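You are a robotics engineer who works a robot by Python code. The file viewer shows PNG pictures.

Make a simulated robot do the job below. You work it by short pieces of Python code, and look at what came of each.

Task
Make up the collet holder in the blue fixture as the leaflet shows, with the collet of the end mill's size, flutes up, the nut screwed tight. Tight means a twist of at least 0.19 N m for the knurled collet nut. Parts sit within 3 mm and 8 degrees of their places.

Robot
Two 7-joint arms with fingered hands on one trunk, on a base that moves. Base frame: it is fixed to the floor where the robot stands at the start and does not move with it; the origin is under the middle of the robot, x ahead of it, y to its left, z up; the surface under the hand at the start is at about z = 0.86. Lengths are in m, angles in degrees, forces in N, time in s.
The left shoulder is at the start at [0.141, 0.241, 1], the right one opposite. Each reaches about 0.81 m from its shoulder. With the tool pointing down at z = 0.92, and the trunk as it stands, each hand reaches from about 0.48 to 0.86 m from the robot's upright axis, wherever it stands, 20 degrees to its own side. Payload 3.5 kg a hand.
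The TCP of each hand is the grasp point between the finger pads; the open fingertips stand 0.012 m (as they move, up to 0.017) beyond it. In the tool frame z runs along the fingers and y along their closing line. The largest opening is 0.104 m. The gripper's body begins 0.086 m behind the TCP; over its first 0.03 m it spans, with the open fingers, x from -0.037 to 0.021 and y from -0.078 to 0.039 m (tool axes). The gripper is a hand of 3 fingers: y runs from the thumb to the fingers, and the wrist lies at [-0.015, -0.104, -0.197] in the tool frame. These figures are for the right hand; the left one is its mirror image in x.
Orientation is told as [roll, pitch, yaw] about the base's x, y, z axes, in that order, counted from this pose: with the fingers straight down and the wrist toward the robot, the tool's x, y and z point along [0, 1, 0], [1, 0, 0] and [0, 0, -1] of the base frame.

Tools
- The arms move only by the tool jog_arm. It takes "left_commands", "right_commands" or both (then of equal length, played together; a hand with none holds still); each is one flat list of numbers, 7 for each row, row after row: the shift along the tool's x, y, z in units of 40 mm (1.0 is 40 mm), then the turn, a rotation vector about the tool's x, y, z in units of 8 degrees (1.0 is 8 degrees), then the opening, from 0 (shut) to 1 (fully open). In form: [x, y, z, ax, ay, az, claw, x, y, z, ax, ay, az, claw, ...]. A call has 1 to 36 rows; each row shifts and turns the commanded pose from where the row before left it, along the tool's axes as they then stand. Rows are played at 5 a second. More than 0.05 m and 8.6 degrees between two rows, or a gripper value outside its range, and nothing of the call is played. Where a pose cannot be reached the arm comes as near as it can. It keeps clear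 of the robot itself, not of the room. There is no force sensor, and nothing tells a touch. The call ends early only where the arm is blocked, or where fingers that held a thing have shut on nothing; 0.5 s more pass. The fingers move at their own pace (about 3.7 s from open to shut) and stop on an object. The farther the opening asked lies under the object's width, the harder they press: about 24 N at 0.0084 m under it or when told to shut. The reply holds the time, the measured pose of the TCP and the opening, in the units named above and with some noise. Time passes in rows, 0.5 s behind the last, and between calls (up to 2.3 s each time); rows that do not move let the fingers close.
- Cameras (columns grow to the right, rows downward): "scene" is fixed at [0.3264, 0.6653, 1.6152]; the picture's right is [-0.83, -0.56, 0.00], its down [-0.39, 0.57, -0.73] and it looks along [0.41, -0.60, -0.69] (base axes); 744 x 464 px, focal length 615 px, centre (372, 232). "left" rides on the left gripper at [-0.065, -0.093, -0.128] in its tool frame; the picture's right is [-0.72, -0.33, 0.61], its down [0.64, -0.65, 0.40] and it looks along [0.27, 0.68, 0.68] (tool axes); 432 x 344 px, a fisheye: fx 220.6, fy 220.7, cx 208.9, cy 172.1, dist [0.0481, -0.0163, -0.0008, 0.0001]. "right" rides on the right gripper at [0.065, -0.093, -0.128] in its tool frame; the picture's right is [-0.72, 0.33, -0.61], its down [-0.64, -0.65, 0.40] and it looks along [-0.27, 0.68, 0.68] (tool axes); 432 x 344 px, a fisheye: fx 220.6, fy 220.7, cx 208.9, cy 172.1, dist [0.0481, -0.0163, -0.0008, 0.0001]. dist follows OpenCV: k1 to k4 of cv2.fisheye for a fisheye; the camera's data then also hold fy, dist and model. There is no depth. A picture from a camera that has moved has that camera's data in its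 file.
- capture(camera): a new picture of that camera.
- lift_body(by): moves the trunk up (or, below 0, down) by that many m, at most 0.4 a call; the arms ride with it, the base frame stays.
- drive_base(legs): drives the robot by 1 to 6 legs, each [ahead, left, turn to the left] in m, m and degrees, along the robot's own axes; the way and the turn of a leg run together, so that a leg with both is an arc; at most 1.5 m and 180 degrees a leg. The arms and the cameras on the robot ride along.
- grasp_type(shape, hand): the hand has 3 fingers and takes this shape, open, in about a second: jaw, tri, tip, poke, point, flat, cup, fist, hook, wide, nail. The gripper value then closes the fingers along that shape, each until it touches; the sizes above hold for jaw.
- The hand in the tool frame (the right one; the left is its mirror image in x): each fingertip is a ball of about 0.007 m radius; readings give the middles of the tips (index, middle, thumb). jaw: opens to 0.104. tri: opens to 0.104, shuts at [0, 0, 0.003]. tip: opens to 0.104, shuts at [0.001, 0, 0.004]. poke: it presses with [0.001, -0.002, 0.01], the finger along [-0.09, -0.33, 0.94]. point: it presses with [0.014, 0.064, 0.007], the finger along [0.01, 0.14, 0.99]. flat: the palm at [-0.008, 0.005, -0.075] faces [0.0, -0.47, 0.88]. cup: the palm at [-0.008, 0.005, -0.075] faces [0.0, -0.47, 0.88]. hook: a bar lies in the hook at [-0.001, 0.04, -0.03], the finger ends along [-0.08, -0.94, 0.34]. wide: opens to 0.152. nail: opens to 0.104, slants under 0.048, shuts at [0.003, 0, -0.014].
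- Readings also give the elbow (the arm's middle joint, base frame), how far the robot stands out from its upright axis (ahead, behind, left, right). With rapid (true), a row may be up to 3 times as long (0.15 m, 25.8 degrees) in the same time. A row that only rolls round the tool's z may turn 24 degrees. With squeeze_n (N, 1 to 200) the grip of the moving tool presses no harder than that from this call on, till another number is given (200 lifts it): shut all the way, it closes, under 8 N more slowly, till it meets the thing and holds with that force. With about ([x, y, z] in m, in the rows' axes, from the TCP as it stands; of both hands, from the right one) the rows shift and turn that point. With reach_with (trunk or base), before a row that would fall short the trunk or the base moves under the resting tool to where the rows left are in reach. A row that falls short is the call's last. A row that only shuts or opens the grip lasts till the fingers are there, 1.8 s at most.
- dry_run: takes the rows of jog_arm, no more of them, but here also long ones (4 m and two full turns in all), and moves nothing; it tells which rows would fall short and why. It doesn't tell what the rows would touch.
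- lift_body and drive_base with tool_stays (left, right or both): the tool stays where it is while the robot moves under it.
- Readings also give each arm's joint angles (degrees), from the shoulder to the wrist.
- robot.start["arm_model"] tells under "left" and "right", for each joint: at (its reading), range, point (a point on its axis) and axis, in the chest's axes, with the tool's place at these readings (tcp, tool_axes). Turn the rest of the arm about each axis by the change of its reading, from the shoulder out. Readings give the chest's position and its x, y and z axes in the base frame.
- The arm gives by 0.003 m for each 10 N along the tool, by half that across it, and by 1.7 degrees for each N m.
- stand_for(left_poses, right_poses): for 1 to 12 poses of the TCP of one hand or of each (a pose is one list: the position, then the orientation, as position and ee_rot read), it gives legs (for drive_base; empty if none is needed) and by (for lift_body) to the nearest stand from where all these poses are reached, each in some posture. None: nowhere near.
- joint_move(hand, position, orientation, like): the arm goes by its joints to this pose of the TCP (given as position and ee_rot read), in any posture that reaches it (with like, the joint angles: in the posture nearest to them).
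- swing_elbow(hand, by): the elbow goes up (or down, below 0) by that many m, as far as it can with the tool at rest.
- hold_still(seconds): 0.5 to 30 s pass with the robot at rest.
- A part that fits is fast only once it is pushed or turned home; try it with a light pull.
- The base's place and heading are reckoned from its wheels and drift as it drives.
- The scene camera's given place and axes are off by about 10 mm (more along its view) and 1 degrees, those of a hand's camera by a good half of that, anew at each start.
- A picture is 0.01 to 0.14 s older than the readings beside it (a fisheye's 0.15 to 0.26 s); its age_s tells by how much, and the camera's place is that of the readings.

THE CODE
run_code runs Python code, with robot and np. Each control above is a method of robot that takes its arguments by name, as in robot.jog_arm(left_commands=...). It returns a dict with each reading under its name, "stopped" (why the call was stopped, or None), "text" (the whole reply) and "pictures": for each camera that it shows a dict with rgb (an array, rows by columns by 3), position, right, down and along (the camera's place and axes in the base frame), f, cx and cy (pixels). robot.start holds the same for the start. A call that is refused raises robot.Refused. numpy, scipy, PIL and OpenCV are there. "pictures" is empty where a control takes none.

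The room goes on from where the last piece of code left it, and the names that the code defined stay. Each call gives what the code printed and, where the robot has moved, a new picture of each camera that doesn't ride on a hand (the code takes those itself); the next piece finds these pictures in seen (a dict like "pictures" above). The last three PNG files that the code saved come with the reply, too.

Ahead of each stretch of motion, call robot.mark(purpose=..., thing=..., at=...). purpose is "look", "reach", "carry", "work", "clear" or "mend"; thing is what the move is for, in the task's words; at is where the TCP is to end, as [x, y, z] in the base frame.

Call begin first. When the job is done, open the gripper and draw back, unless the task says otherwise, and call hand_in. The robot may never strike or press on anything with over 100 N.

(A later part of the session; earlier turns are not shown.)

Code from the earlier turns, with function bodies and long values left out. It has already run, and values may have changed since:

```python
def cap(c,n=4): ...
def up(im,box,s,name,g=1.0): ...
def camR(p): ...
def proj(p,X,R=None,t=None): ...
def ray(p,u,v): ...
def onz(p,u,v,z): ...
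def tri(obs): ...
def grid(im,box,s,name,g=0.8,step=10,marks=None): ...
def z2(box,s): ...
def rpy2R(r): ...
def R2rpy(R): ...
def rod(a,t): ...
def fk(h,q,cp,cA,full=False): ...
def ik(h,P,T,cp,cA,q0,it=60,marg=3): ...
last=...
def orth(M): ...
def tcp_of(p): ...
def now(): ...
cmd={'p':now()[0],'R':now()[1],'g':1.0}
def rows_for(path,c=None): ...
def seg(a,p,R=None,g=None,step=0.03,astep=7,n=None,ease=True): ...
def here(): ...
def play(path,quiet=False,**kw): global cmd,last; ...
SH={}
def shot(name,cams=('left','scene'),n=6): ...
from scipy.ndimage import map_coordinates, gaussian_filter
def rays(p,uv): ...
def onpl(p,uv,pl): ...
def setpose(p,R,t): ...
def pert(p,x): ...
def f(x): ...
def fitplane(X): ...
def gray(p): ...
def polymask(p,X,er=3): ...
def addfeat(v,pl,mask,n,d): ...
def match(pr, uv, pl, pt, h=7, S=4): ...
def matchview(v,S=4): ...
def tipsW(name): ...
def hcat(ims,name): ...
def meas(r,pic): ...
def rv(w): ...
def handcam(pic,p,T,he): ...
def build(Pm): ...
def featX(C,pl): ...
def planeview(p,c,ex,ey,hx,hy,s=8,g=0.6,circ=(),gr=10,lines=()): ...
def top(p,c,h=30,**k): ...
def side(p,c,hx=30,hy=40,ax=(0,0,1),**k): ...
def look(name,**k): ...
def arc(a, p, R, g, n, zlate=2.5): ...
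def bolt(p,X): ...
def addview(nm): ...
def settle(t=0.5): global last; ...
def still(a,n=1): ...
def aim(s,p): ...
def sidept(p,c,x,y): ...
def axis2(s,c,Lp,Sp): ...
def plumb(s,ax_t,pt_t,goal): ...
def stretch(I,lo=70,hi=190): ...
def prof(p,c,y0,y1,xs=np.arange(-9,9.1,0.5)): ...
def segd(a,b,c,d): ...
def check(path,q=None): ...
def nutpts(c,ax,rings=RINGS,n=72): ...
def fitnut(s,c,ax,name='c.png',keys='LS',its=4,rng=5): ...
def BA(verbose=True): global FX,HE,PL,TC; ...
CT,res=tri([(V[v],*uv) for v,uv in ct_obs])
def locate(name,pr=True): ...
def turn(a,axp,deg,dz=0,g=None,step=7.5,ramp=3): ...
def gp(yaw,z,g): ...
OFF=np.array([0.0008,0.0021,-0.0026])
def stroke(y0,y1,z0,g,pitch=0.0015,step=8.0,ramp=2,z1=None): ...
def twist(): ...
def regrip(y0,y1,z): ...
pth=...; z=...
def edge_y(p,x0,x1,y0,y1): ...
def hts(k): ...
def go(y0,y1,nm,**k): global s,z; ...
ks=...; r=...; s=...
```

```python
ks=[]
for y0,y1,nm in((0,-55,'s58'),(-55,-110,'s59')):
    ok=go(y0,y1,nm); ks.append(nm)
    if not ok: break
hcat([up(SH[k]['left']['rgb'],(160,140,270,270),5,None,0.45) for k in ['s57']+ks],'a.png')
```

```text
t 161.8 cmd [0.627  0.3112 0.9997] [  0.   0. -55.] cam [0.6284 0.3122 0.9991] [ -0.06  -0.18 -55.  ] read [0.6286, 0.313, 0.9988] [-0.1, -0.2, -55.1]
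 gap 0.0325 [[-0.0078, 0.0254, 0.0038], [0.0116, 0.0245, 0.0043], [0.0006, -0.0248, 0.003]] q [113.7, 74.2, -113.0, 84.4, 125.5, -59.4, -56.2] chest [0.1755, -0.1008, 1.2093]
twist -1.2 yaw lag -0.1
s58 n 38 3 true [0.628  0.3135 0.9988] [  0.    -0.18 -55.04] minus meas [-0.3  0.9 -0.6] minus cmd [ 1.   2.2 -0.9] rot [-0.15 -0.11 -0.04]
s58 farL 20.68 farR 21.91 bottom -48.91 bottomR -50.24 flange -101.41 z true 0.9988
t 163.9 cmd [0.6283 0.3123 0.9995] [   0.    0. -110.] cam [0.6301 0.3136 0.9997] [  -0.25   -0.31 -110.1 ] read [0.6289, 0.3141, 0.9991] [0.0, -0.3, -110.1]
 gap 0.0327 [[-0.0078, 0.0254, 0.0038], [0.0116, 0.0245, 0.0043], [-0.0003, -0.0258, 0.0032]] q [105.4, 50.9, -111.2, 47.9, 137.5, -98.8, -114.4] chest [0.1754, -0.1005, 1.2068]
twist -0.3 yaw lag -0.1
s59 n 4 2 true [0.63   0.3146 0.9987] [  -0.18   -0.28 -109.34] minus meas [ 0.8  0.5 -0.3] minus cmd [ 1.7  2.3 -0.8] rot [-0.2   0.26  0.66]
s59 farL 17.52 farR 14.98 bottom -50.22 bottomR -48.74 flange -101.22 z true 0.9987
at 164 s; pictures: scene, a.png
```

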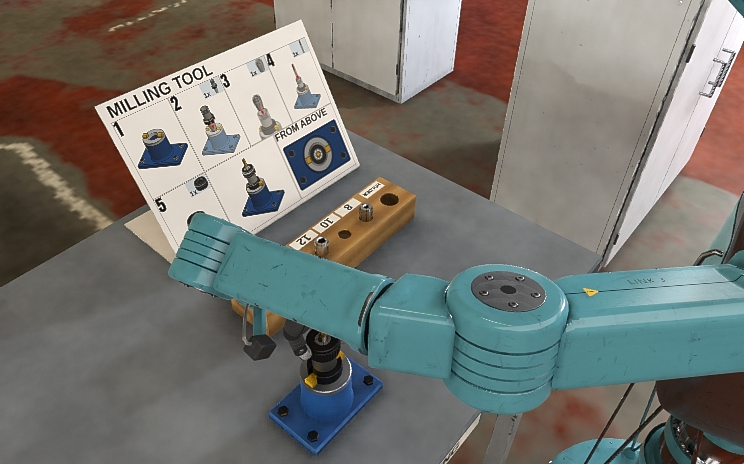

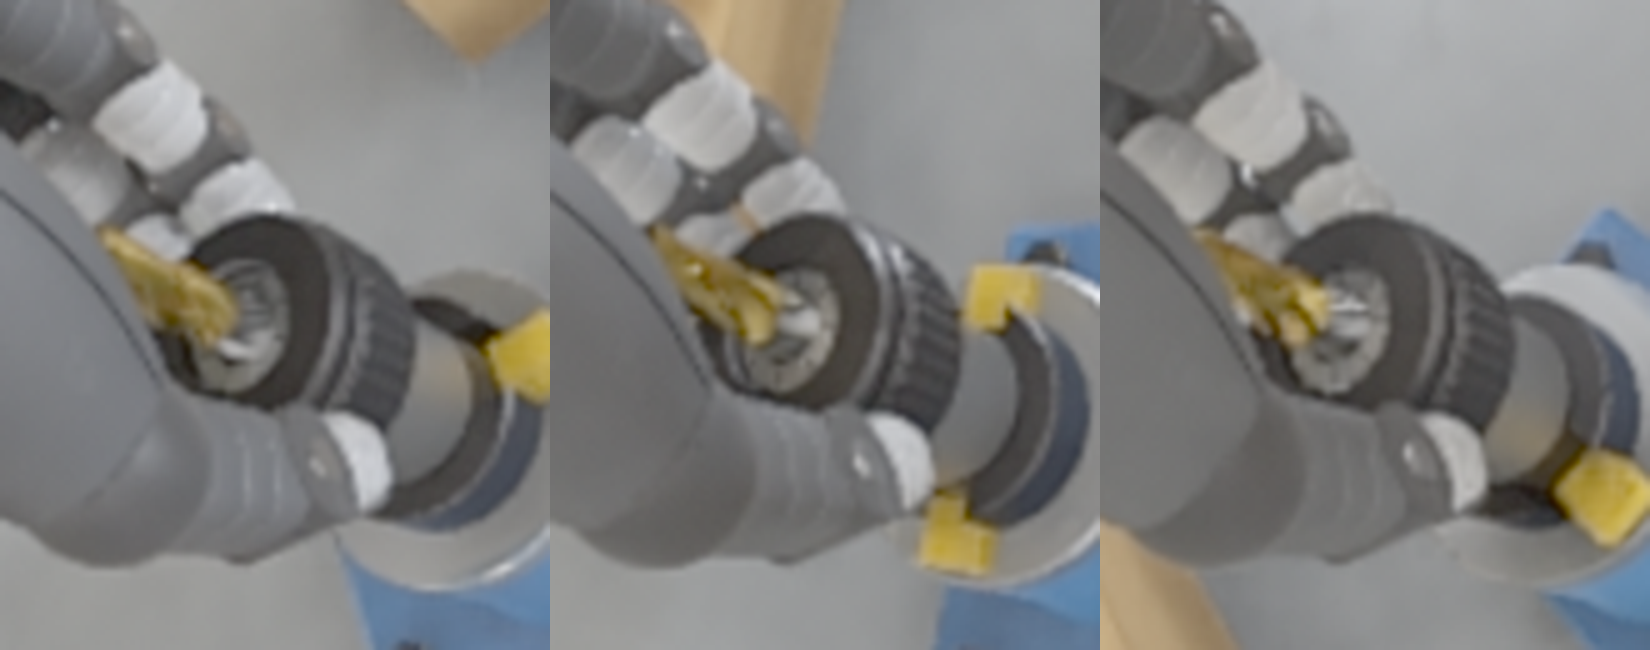

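```python
a0=[gp(-110,z,0.56)]; OFF[2]=-0.001
r=play(a0+regrip(-110,100,z)[1:]); print('twist',twist()); s=look('s60'); hts('s60'); ks=['s60']
for y0,y1,nm in((100,35,'s61'),(35,-35,'s62'),(-35,-110,'s63')):
    ok=go(y0,y1,nm); ks.append(nm)
    if not ok: break
hcat([up(SH[k]['left']['rgb'],(170,140,260,270),5,None,0.45) for k in ks],'a.png')
hcat([side(SH[k]['S'],CT+[0,0,-0.03],27,80,s=6,lines=(-21.5,21.5),g=0.45) for k in ['s57']+ks],'b.png')
```

```text
t 170.8 cmd [0.63   0.3093 0.9979] [  0.   0. 100.] cam [0.631  0.3117 0.9975] [-0.19 -0.   99.78] read [0.6307, 0.312, 0.998] [-0.1, 0.0, 99.8]
 gap 0.0371 [[-0.0062, 0.0253, 0.0035], [0.0114, 0.0265, 0.0039], [-0.0003, -0.0258, 0.0032]] q [115.6, 49.6, -118.4, 92.4, 77.2, -103.6, 138.5] chest [0.1753, -0.1008, 1.2063]
twist 0.4
s60 n 0 2 true [0.6311 0.312  0.9973] [-0.13  0.02 99.81] minus meas [ 0.4  0.2 -0.3] minus cmd [ 1.2  2.7 -0.6] rot [ 0.01 -0.13 -0.19]
s60 farL 15.18 farR 20.93 bottom -49.48 bottomR -48.42 flange -101.46 z true 0.9973
t 173.5 cmd [0.6281 0.3089 0.9976] [ 0.  0. 35.] cam [0.6302 0.3107 0.9989] [-0.14 -0.27 34.9 ] read [0.6282, 0.312, 0.9985] [0.1, -0.2, 34.8]
 gap 0.0334 [[-0.006, 0.0251, 0.0035], [0.0108, 0.0242, 0.0036], [-0.0009, -0.024, 0.0035]] q [121.3, 72.5, -120.3, 115.0, 55.9, -73.6, 83.9] chest [0.1751, -0.101, 1.2073]
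twist 0.8 yaw lag -0.2
s61 n 8 2 true [0.6289 0.3108 0.9987] [-0.02 -0.19 34.81] minus meas [ 0.1 -0.5  0.5] minus cmd [0.9 1.9 1.1] rot [ 0.09 -0.17 -0.19]
s61 farL 21.48 farR 19.91 bottom -51.11 bottomR -50.0 flange -101.38 z true 0.9987
t 175.9 cmd [0.6269 0.3106 0.9973] [  0.   0. -35.] cam [0.6287 0.3121 0.9985] [  0.01  -0.13 -35.09] read [0.6274, 0.3131, 0.998] [0.1, 0.0, -35.1]
 gap 0.0338 [[-0.006, 0.0251, 0.0035], [0.0108, 0.0242, 0.0036], [-0.0002, -0.0241, 0.0034]] q [121.6, 79.0, -120.1, 95.8, 109.4, -49.0, -26.4] chest [0.1745, -0.1012, 1.2079]
twist 0.1 yaw lag -0.1
s62 n 62 4 true [0.6276 0.3138 0.9989] [ -0.07  -0.35 -34.64] minus meas [-0.2  1.2  0.3] minus cmd [0.7 3.1 1.6] rot [-0.26 -0.24  0.36]
s62 farL 14.52 farR 16.3 bottom -50.73 bottomR -50.26 flange -101.26 z true 0.9989
t 178.5 cmd [0.6283 0.3123 0.997 ] [   0.    0. -110.] cam [0.6282 0.3138 0.9987] [  -0.02   -0.3  -109.93] read [0.627, 0.3148, 0.9981] [0.1, -0.3, -110.0]
 gap 0.0341 [[-0.006, 0.0251, 0.0035], [0.0108, 0.0242, 0.0036], [-0.0002, -0.0241, 0.0034]] q [105.7, 51.0, -112.1, 48.2, 138.2, -98.2, -114.8] chest [0.1745, -0.1002, 1.2083]
twist 0.1 yaw lag 0.0
s63 n 17 2 true [0.6293 0.3153 0.9977] [   0.03   -0.17 -109.52] minus meas [ 1.5  0.9 -0.8] minus cmd [1.  2.9 0.7] rot [-0.17  0.03  0.48]
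s63 farL 16.46 farR 14.19 bottom -51.19 bottomR -50.16 flange -101.46 z true 0.9977
side right = [-0.762 -0.648  0.   ] elev 53.9 dist 0.796
side right = [-0.762 -0.648  0.   ] elev 53.9 dist 0.796
side right = [-0.762 -0.648  0.   ] elev 53.9 dist 0.796
side right = [-0.762 -0.648  0.   ] elev 53.9 dist 0.796
side right = [-0.762 -0.648  0.   ] elev 53.9 dist 0.796
at 178 s; pictures: scene, a.png, b.png
```

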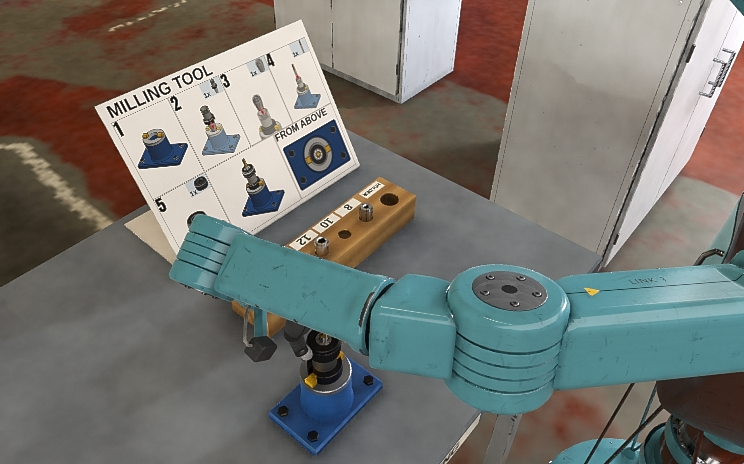

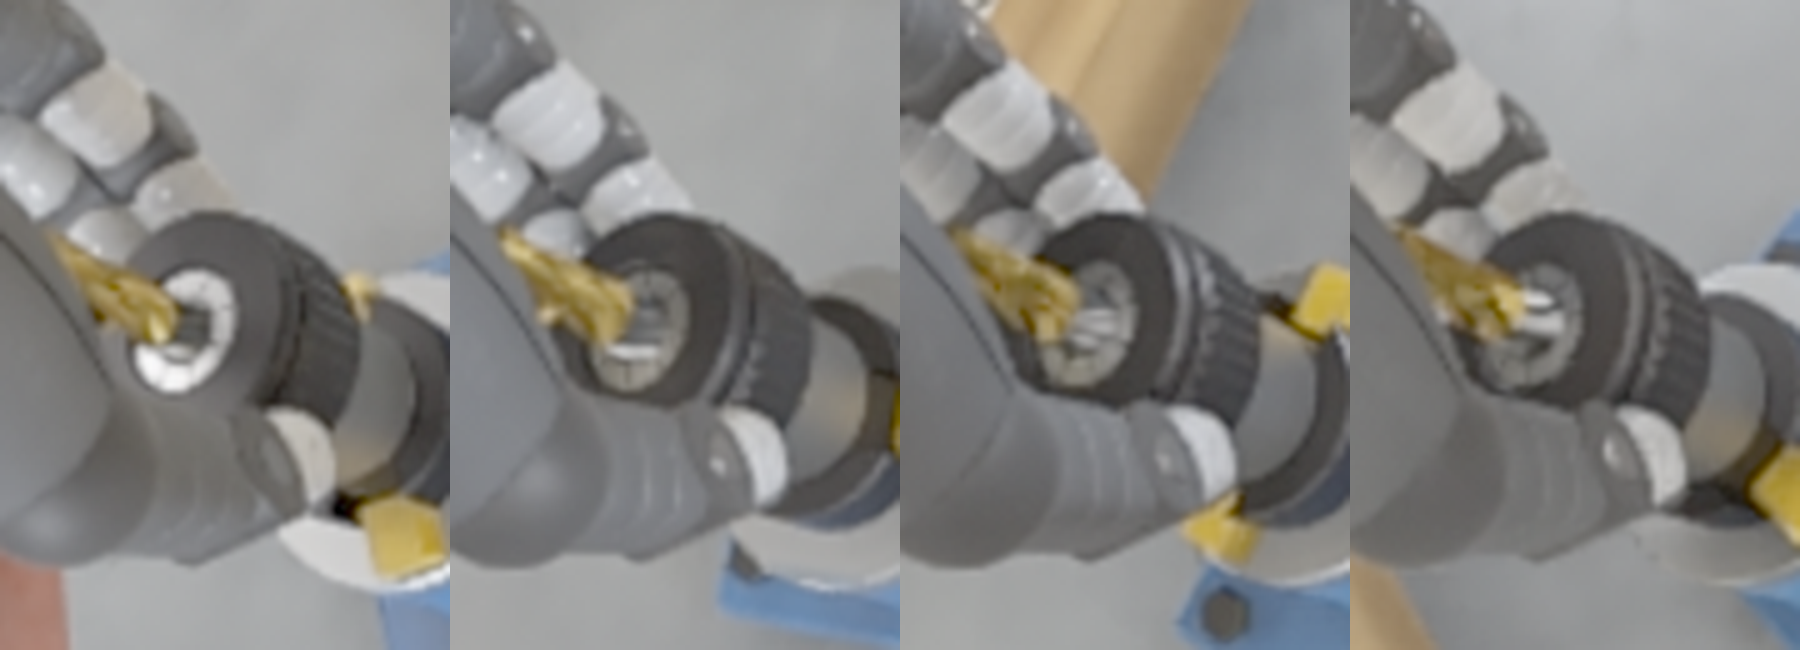

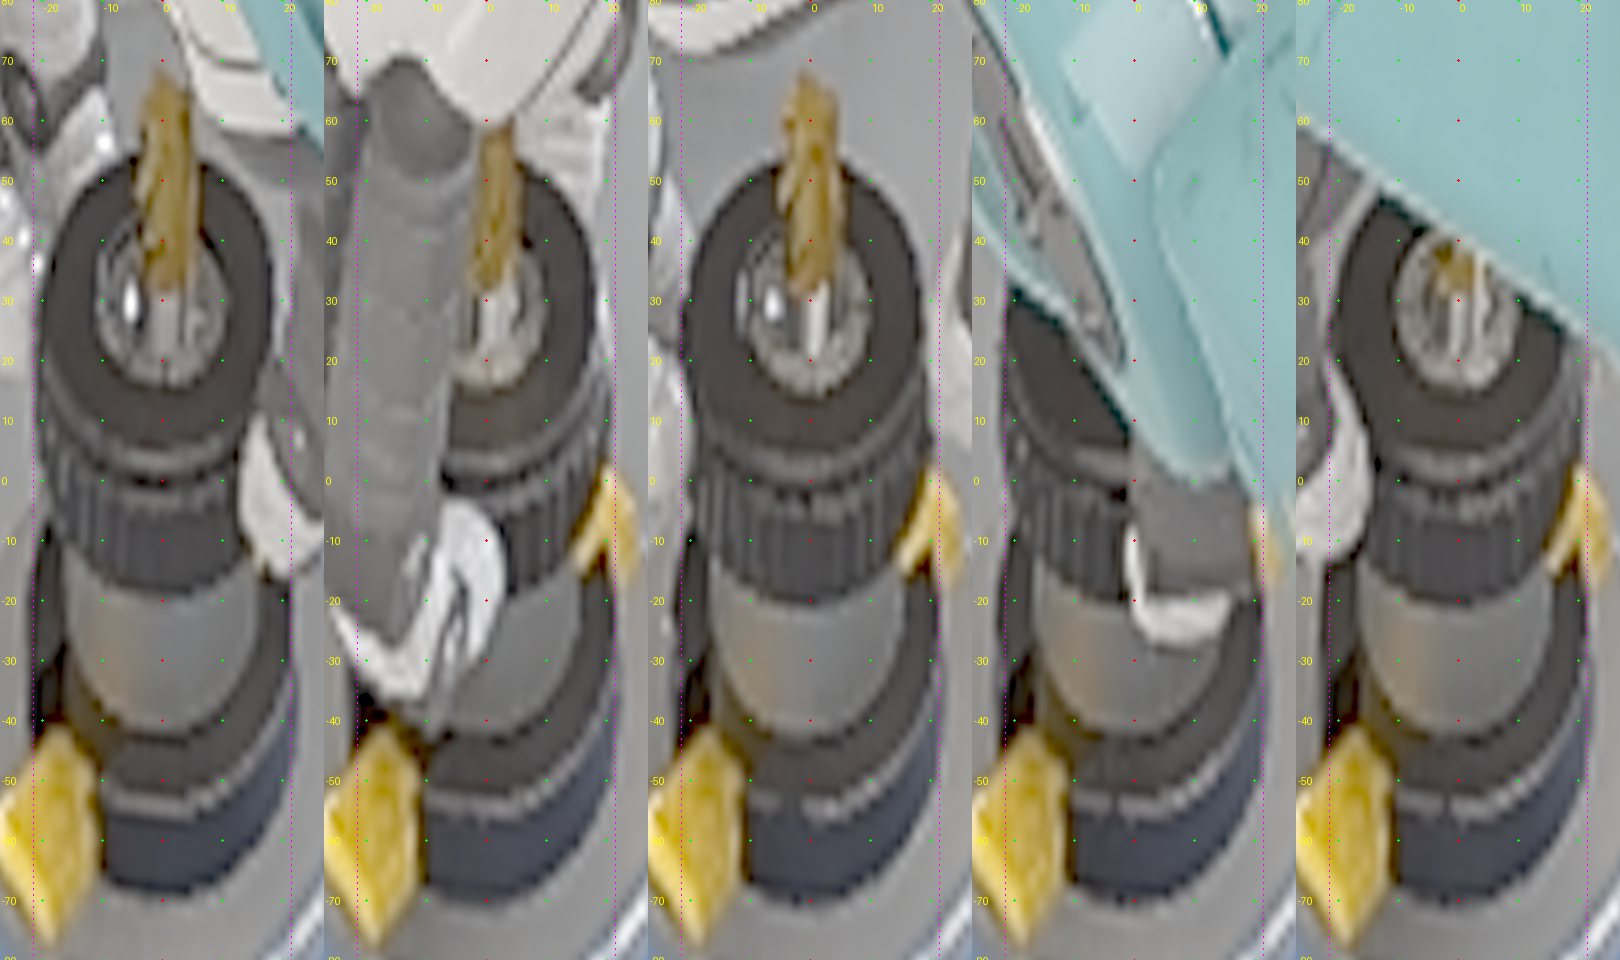

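```python
a0=[gp(-110,z,0.56)]; OFF[:]=[0.001,0.0025,-0.0005]
r=play(a0+regrip(-110,100,z)[1:]); print('twist',twist()); s=look('s64'); hts('s64'); ks=['s64']
for y0,y1,nm in((100,35,'s65'),(35,-35,'s66'),(-35,-110,'s67')):
    ok=go(y0,y1,nm); ks.append(nm)
    if not ok: break
hcat([up(SH[k]['left']['rgb'],(170,140,260,270),5,None,0.45) for k in ks],'a.png')
hcat([side(SH[k]['S'],CT+[0,0,-0.03],27,80,s=6,lines=(-21.5,21.5),g=0.45) for k in ['s61']+ks],'b.png')
```

```text
t 186.1 cmd [0.6298 0.3089 0.9965] [  0.   0. 100.] cam [0.6316 0.31   0.998 ] [-0.27 -0.05 99.83] read [0.6286, 0.3115, 0.9988] [-0.1, -0.1, 99.9]
 gap 0.0365 [[-0.0064, 0.0264, 0.0032], [0.0109, 0.025, 0.0029], [0.0, -0.0251, 0.0033]] q [113.6, 50.0, -116.3, 92.7, 75.9, -104.5, 138.7] chest [0.1737, -0.0996, 1.2099]
twist -0.3
s64 n 0 2 true [0.6298 0.3113 0.9975] [-0.16 -0.09 99.83] minus meas [ 0.3  0.2 -0.5] minus cmd [0.  2.4 1. ] rot [ 0.11 -0.14 -0.17]
s64 farL 18.33 farR 21.19 bottom -48.96 bottomR -51.01 flange -100.8 z true 0.9975
t 188.5 cmd [0.6279 0.3085 0.9962] [ 0.  0. 35.] cam [0.6297 0.3098 0.9983] [ 0.11 -0.09 35.11] read [0.6272, 0.311, 0.9995] [0.3, -0.2, 35.0]
 gap 0.0348 [[-0.0064, 0.0264, 0.0032], [0.0105, 0.0247, 0.0041], [0.0, -0.0251, 0.0033]] q [122.1, 72.1, -121.1, 115.0, 56.1, -73.7, 84.3] chest [0.1745, -0.1014, 1.2072]
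twist -0.4 yaw lag 0.0
s65 n 0 2 true [0.6307 0.3101 0.9986] [ 0.18 -0.17 35.06] minus meas [ 2.4 -0.1 -0. ] minus cmd [2.9 1.6 2.3] rot [ 0.24 -0.04  0.06]
s65 farL 21.01 farR 21.3 bottom -50.67 bottomR -49.72 flange -99.86 z true 0.9986
t 191.0 cmd [0.6267 0.3102 0.9959] [  0.   0. -35.] cam [0.6297 0.3099 0.9979] [ -0.22  -0.17 -35.05] read [0.6276, 0.3125, 0.998] [-0.1, -0.2, -35.1]
 gap 0.0351 [[-0.0064, 0.0264, 0.0032], [0.0105, 0.0247, 0.0041], [0.0, -0.0251, 0.0033]] q [116.9, 79.1, -115.4, 95.6, 108.7, -49.3, -26.1] chest [0.1738, -0.1005, 1.2107]
twist -0.4 yaw lag -0.1
s66 n 62 3 true [0.6281 0.3125 0.9979] [ -0.17  -0.21 -34.52] minus meas [-0.1  1.1 -0.3] minus cmd [1.4 2.2 2. ] rot [-0.25 -0.08  0.48]
s66 farL 16.43 farR 17.34 bottom -51.33 bottomR -51.52 flange -99.87 z true 0.9979
t 193.5 cmd [0.6281 0.3119 0.9956] [   0.    0. -110.] cam [0.6236 0.3147 0.9986] [  -0.35   -0.38 -109.46] read [0.6212, 0.3173, 0.9977] [-0.4, -0.4, -109.6]
 gap 0.0315 [[-0.0065, 0.0186, 0.0026], [0.0109, 0.0264, 0.0038], [-0.0059, -0.0186, 0.0021]] q [104.9, 52.1, -110.2, 49.5, 136.8, -98.4, -113.4] chest [0.1712, -0.0993, 1.2086]
twist 5.6 yaw lag 0.4
s67 n 0 2 true [0.6211 0.3166 0.9981] [  -0.4    -0.39 -109.53] minus meas [-0.6  0.2 -0.1] minus cmd [-7.   4.7  2.5] rot [-0.23  0.51  0.47]
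s67 farL 15.03 farR 17.92 bottom -45.01 bottomR -43.28 flange -97.93 z true 0.9981
side right = [-0.762 -0.648  0.   ] elev 53.9 dist 0.796
side right = [-0.762 -0.648  0.   ] elev 53.9 dist 0.796
side right = [-0.762 -0.648  0.   ] elev 53.9 dist 0.796
side right = [-0.762 -0.648  0.   ] elev 53.9 dist 0.796
side right = [-0.762 -0.648  0.   ] elev 53.9 dist 0.796
at 194 s; pictures: scene, a.png, b.png
```

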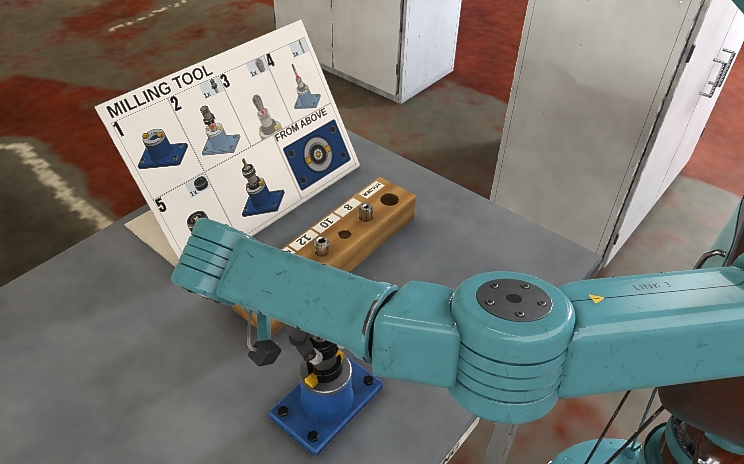

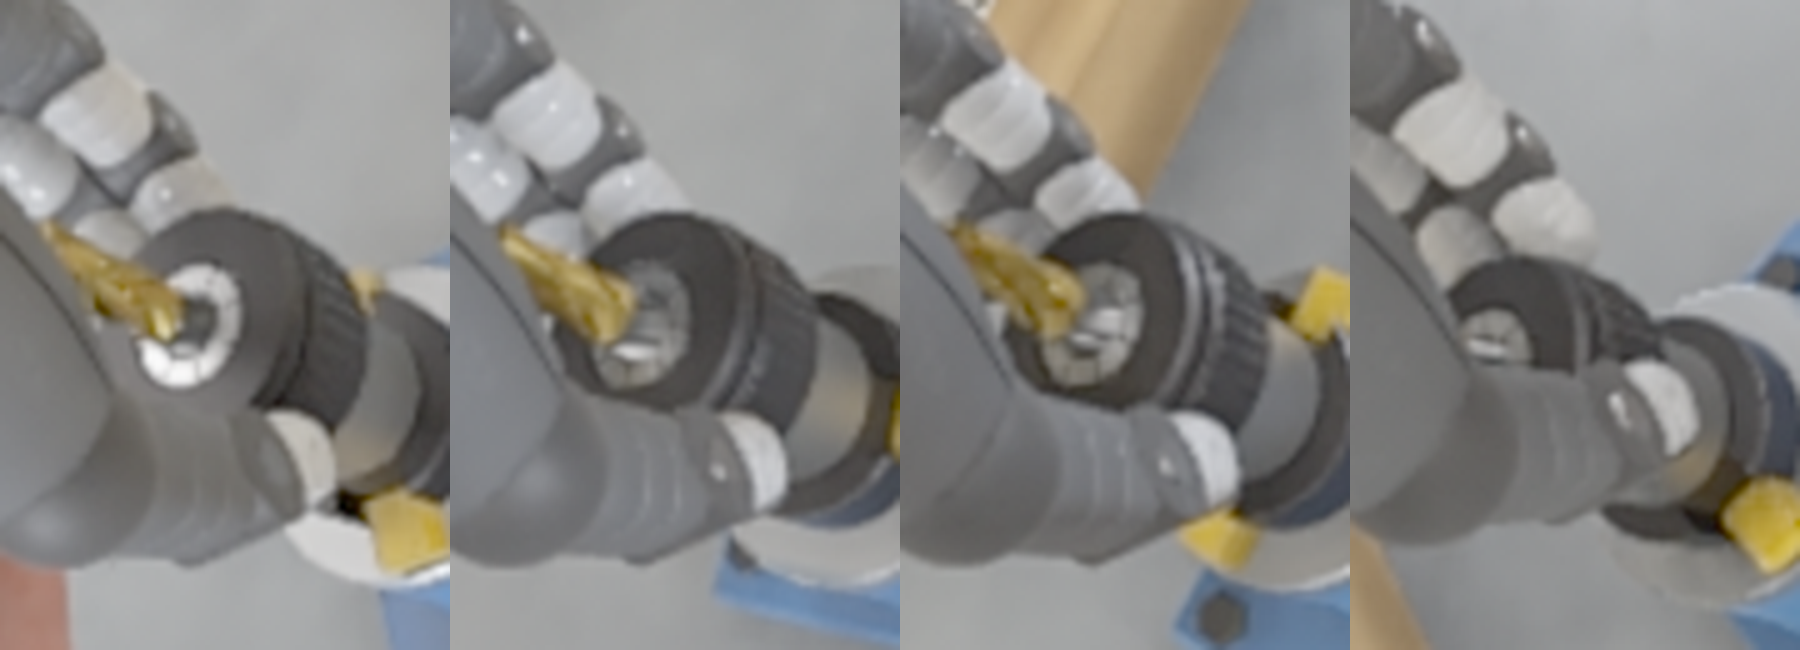

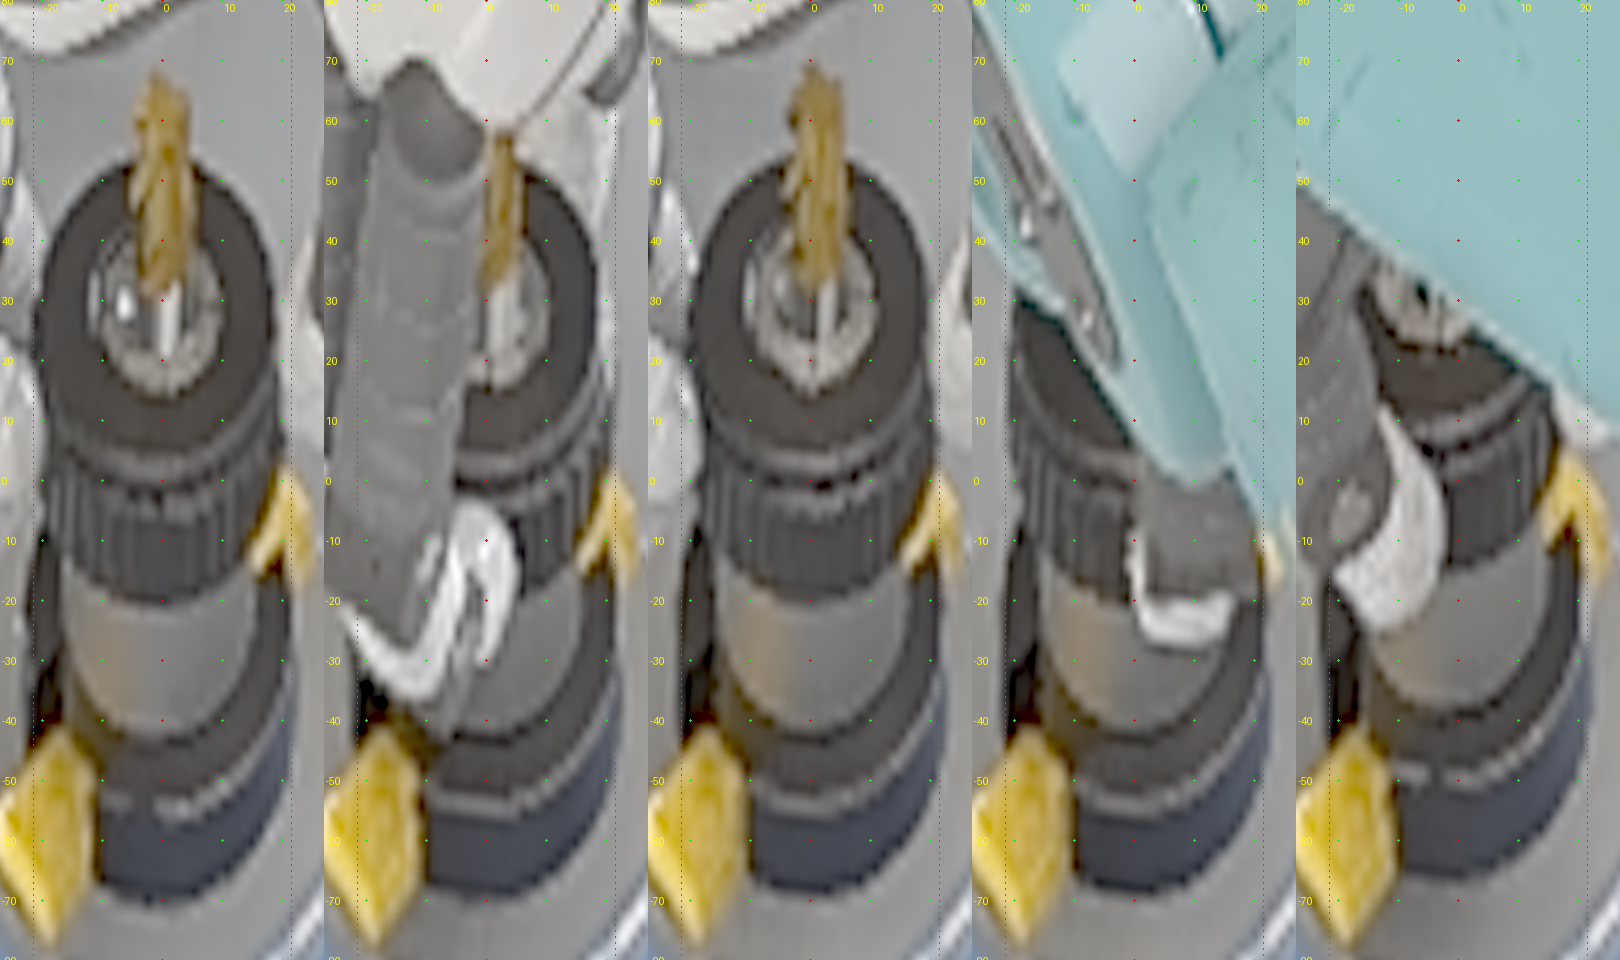

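```python
r=play([(cmd['p'],cmd['R'],0.56)]); settle(1.0); s=look('s68'); hts('s68')
hcat([side(s[k],CT+[0,0,-0.03],45,80,s=6,lines=(-21.5,21.5),g=0.45) for k in 'LS'],'b.png')
up(s['left']['rgb'],(160,140,320,300),6,'a.png',0.5)
```

```text
t 195.2 cmd [0.6281 0.3119 0.9956] [   0.    0. -110.] cam [0.6303 0.3123 0.9984] [  -0.03   -0.08 -110.1 ] read [0.6292, 0.3136, 0.9986] [-0.1, -0.2, -110.1]
 gap 0.058 [[-0.0059, 0.0362, 0.0028], [0.0112, 0.0369, 0.0046], [0.0001, -0.0378, 0.0029]] q [104.7, 51.1, -109.9, 48.4, 136.7, -98.4, -114.1] chest [0.1736, -0.1011, 1.2092]
read [0.6291, 0.3138, 0.9987] [-0.1, -0.2, -110.0] cam [0.6302 0.3124 0.9984] fk [0.6279 0.3124 0.9987] gap 0.0581
s68 n 20 2 true [0.6297 0.3138 0.9978] [  -0.02   -0.1  -109.96] minus meas [ 0.6  0.9 -0.8] minus cmd [1.6 1.9 2.1] rot [-0.08  0.06  0.04]
s68 farL 16.64 farR 14.2 bottom -50.69 bottomR -49.62 flange -99.7 z true 0.9978
side right = [-0.978 -0.207  0.   ] elev 51.9 dist 0.198
side right = [-0.762 -0.648  0.   ] elev 53.9 dist 0.796
at 196 s; pictures: scene, b.png, a.png
```

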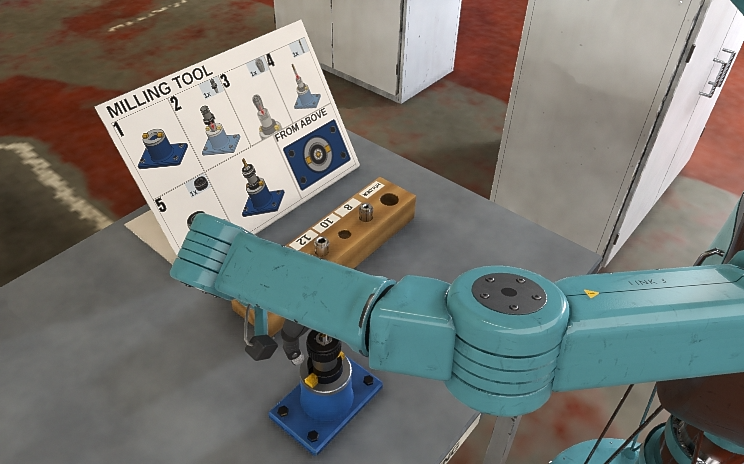

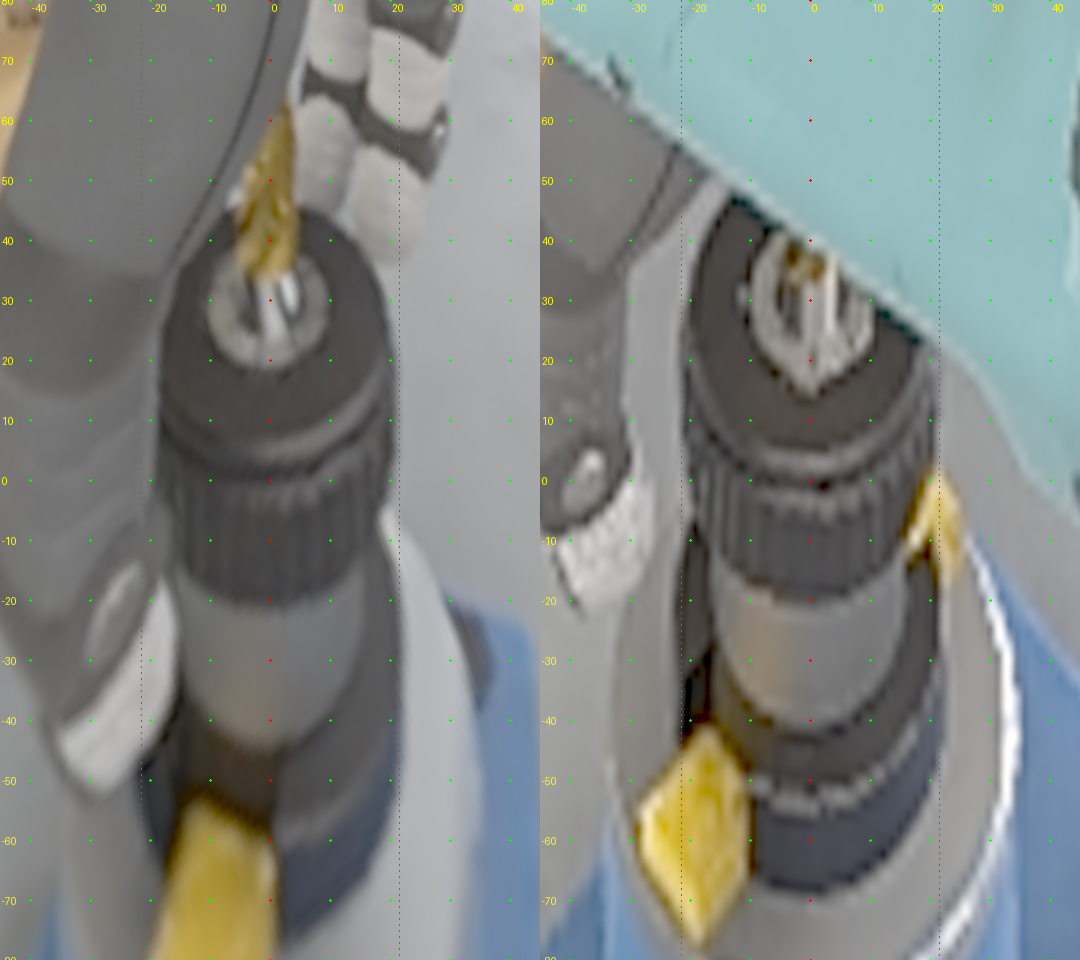

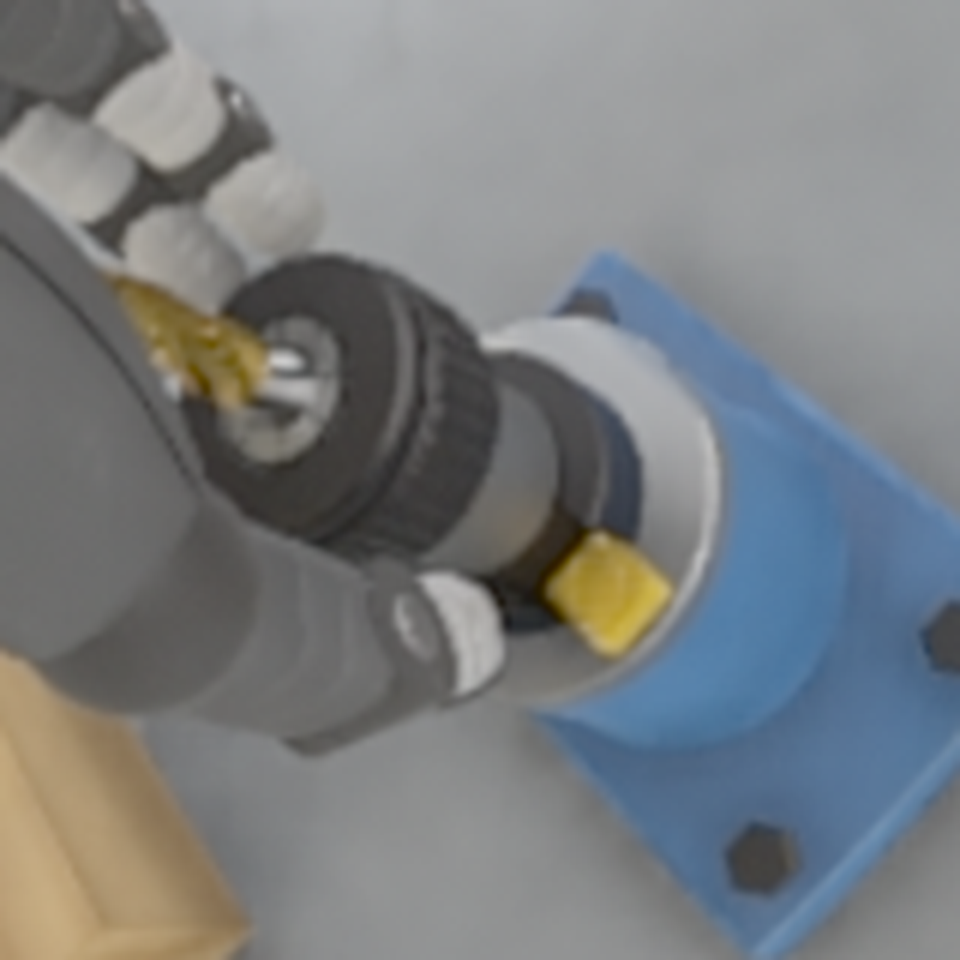

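```python
OFF[:]=[0.001,0.0018,0.0024]; z=0.9962
robot.mark(purpose='work',thing='collet nut',at=[0.629,0.312,0.996])
pth=regrip(-110,20,z)[1:]
r=play(pth[:-2]); settle(); s=look('s69',n=10); hts('s69')
print(s['T'].T@(CT-s['p']))
def yaws(): return [last['left_ee_rot'][2]-R2rpy(cmd['R'])[2],R2rpy(now()[1])[2]-R2rpy(cmd['R'])[2],R2rpy(orth(fk('left',last['left_joint angles'],last['chest position'],last['chest axes'])[1]))[2]-R2rpy(cmd['R'])[2]]
print(np.round(yaws(),2))
OFF[:]=s['p']-cmd['p']
r=play([gp(20,z,0.48),gp(20,z,0.0)],squeeze_n=24); settle(); s=look('s70',n=10); print('twist',twist(),np.round(yaws(),2))
r=play([gp(y,z,0.0) for y in(17,14,12)]); settle(); s=look('s71',n=10); print('twist',twist(),np.round(yaws(),2)); hts('s71')
hcat([up(SH[k]['left']['rgb'],(170,140,280,270),5,None,0.45) for k in('s69','s70','s71')],'a.png')
hcat([side(SH[k]['S'],CT+[0,0,-0.03],35,80,s=6,lines=(-21.5,21.5),g=0.45) for k in('s69','s70','s71')],'b.png')
```

```text
t 199.0 cmd [0.6274 0.3094 0.9938] [ 0.  0. 20.] cam [0.6288 0.3106 0.9966] [-0.15  0.1  20.08] read [0.6276, 0.3111, 0.997] [0.0, 0.0, 20.1]
 gap 0.0561 [[-0.0054, 0.0353, 0.0052], [0.0113, 0.0344, 0.0036], [0.0003, -0.0355, 0.0026]] q [121.2, 77.2, -119.5, 114.6, 58.6, -64.0, 66.1] chest [0.1743, -0.1005, 1.2078]
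read [0.6276, 0.3111, 0.997] [0.0, 0.0, 20.1] cam [0.6289 0.3106 0.9967] fk [0.6267 0.3113 0.9959] gap 0.0561
s69 n 17 2 true [0.6282 0.3111 0.9965] [-0.04  0.08 20.03] minus meas [ 0.5  0.1 -0. ] minus cmd [0.7 1.7 2.7] rot [-0.07  0.06  0.03]
s69 farL 21.49 farR 20.82 bottom -50.68 bottomR -49.6 flange -99.61 z true 0.9965
[ 0.00102552  0.00177751 -0.00838004]
[0.1  0.06 0.06]
t 201.4 cmd [0.6277 0.3096 0.9935] [ 0.  0. 20.] cam [0.6292 0.3108 0.9965] [-0.14  0.14 20.07] read [0.6281, 0.3113, 0.9969] [0.0, 0.0, 20.1]
 gap 0.0356 [[-0.0072, 0.0253, 0.0039], [0.011, 0.0241, 0.0037], [-0.0002, -0.0244, 0.0029]] q [121.2, 77.0, -119.4, 114.4, 58.6, -63.9, 66.1] chest [0.1742, -0.1002, 1.2079]
read [0.6278, 0.3113, 0.9954] [0.0, 0.0, 20.1] cam [0.6287 0.311  0.9957] fk [0.628  0.3116 0.9971] gap 0.0338
s70 n 17 2 true [0.6286 0.311  0.9964] [-0.04  0.06 20.03] minus meas [ 0.4 -0.3  0.3] minus cmd [0.9 1.5 2.9] rot [-0.06  0.04  0.03]
twist -1.1 [0.1  0.07 0.07]
t 202.9 cmd [0.6275 0.3097 0.9935] [ 0.  0. 12.] cam [0.6292 0.3113 0.9967] [-0.   -0.03 12.26] read [0.6281, 0.3129, 0.9963] [0.0, 0.0, 12.3]
 gap 0.0337 [[-0.006, 0.0248, 0.0041], [0.0119, 0.0227, 0.004], [-0.0024, -0.0252, 0.0023]] q [121.0, 79.2, -118.9, 113.5, 61.8, -59.1, 55.4] chest [0.1742, -0.1003, 1.2079]
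read [0.6281, 0.3128, 0.9963] [0.0, 0.0, 12.3] cam [0.6293 0.3112 0.9967] fk [0.6276 0.3116 0.9971] gap 0.0336
s71 n 21 2 true [0.6282 0.312  0.9963] [-0.01 -0.04 12.28] minus meas [-0.2  0.2 -0.4] minus cmd [0.7 2.3 2.9] rot [-0.   -0.04  0.28]
twist 2.8 [0.3  0.29 0.19]
s71 farL 20.93 farR 21.27 bottom -50.66 bottomR -49.78 flange -99.69 z true 0.9963
side right = [-0.762 -0.648  0.   ] elev 53.9 dist 0.796
side right = [-0.762 -0.648  0.   ] elev 53.9 dist 0.796
side right = [-0.762 -0.648  0.   ] elev 53.9 dist 0.796
at 203 s; pictures: scene, a.png, b.png
```

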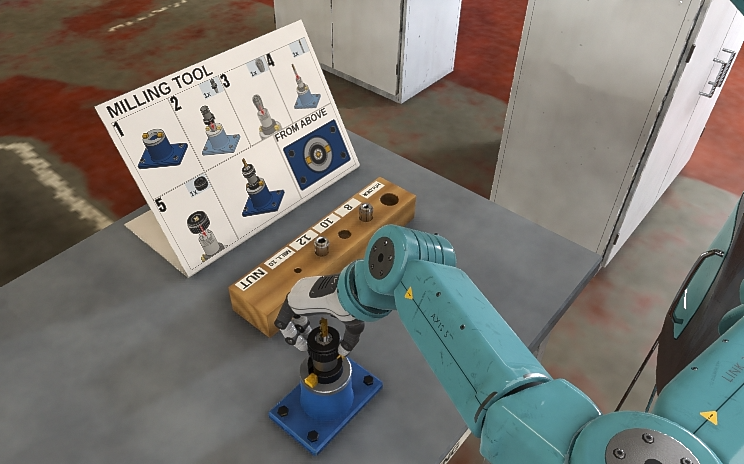

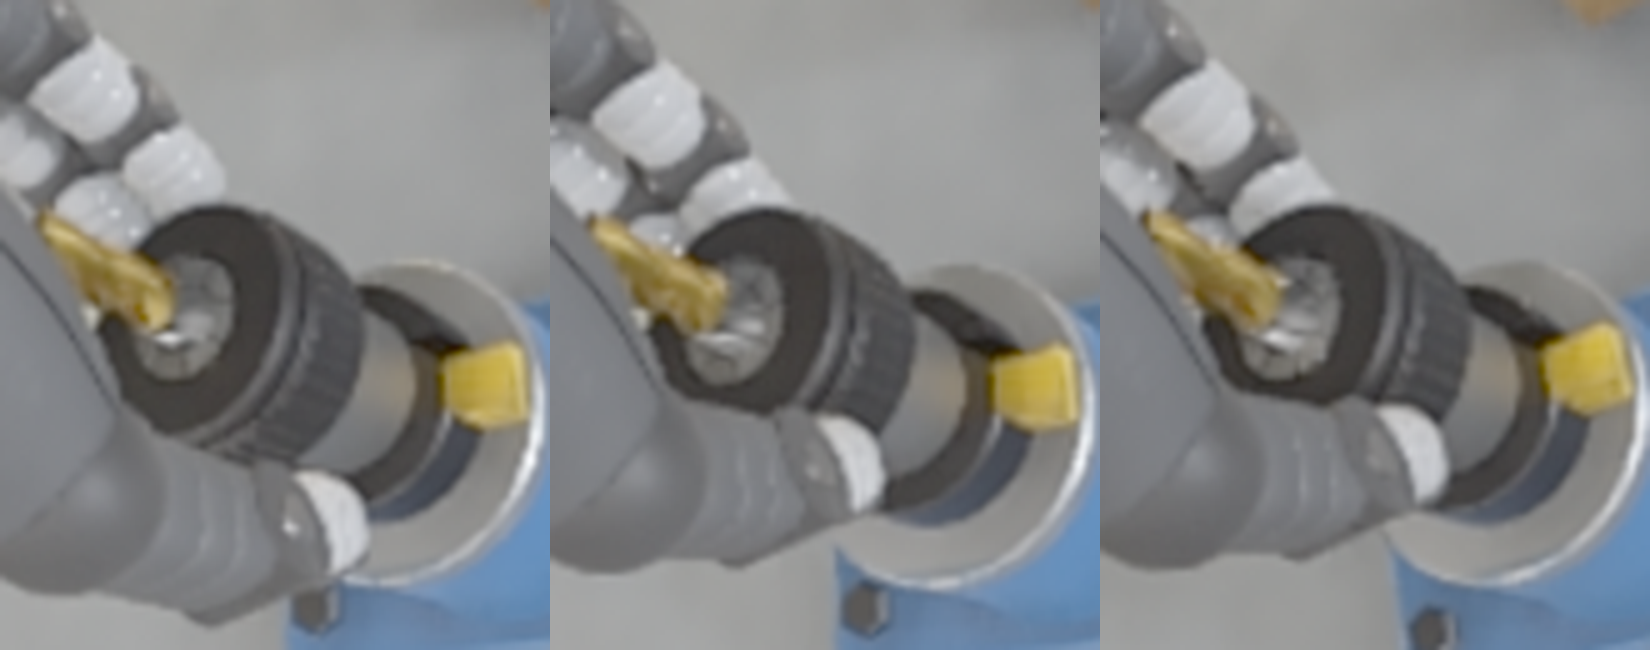

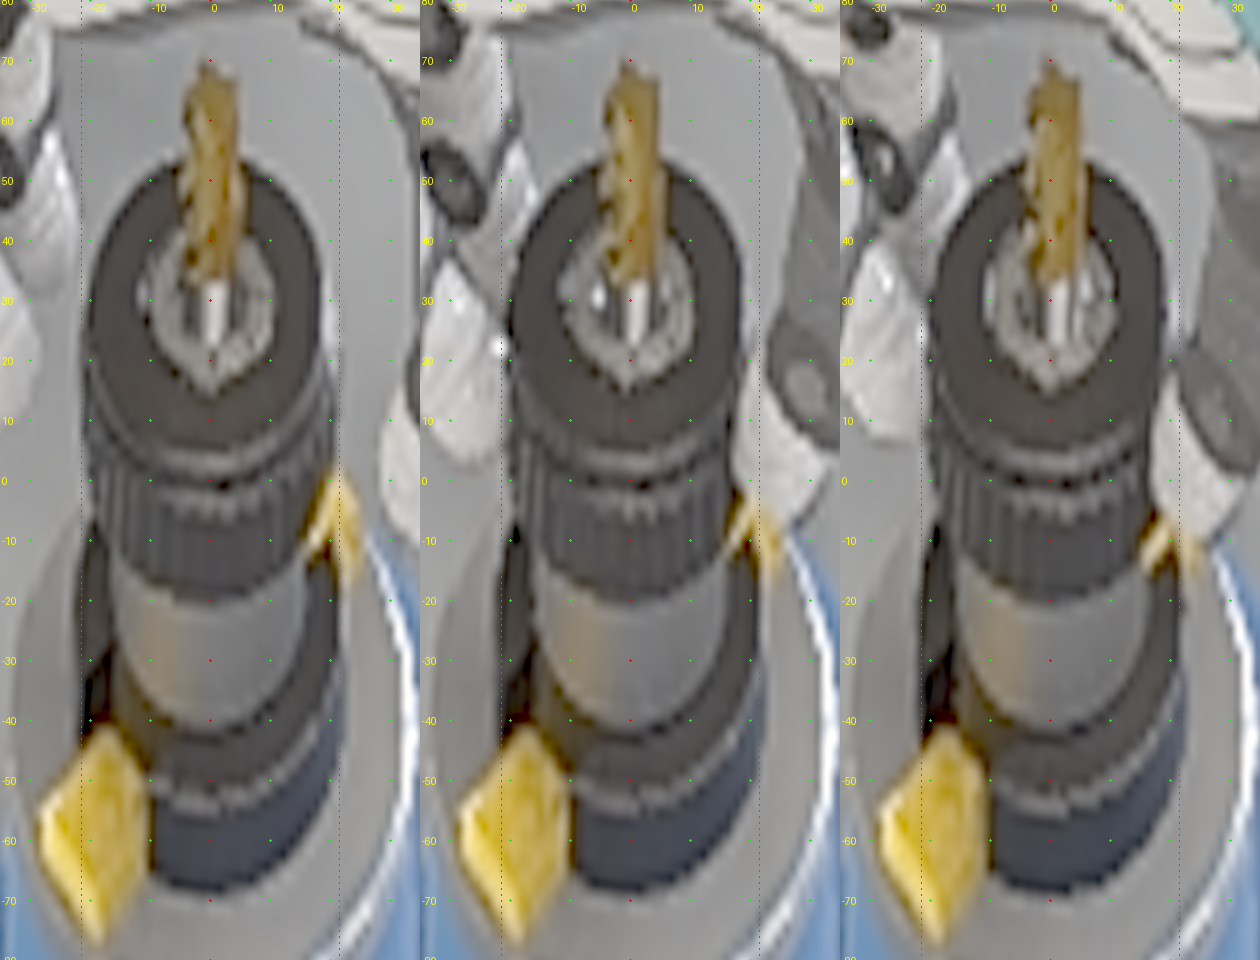

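```python
r=play([gp(y,z,0.0) for y in(9,6.5,5)]); settle(); s=look('s72',n=10); print('twist',twist(),np.round(yaws(),2)); hts('s72')
hcat([up(SH[k]['left']['rgb'],(170,140,280,270),5,None,0.45) for k in('s70','s71','s72')],'a.png')
hcat([side(SH[k]['S'],CT+[0,0,-0.03],35,80,s=6,lines=(-21.5,21.5),g=0.45) for k in('s70','s71','s72')],'b.png')
```

```text
t 204.4 cmd [0.6274 0.3099 0.9935] [0. 0. 5.] cam [0.6289 0.3111 0.9962] [-0.06  0.01  5.82] read [0.6276, 0.3138, 0.9969] [0.1, -0.2, 5.9]
 gap 0.0336 [[-0.005, 0.0261, 0.0041], [0.0119, 0.0227, 0.004], [-0.0042, -0.0247, 0.0026]] q [120.7, 80.5, -118.4, 112.1, 65.7, -55.4, 45.9] chest [0.1741, -0.1001, 1.2079]
read [0.6277, 0.314, 0.9967] [0.1, -0.2, 5.9] cam [0.629  0.3111 0.9961] fk [0.6267 0.3128 0.9959] gap 0.0336
s72 n 26 2 true [0.6278 0.3131 0.9963] [ 0.   -0.13  5.91] minus meas [0.  0.5 0. ] minus cmd [0.5 3.2 2.8] rot [ 0.02 -0.12  0.91]
twist 4.2 [0.9  0.92 0.85]
s72 farL 20.89 farR 21.26 bottom -50.66 bottomR -49.76 flange -99.76 z true 0.9963
side right = [-0.762 -0.648  0.   ] elev 53.9 dist 0.796
side right = [-0.762 -0.648  0.   ] elev 53.9 dist 0.796
side right = [-0.762 -0.648  0.   ] elev 53.9 dist 0.796
at 205 s; pictures: scene, a.png, b.png
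```

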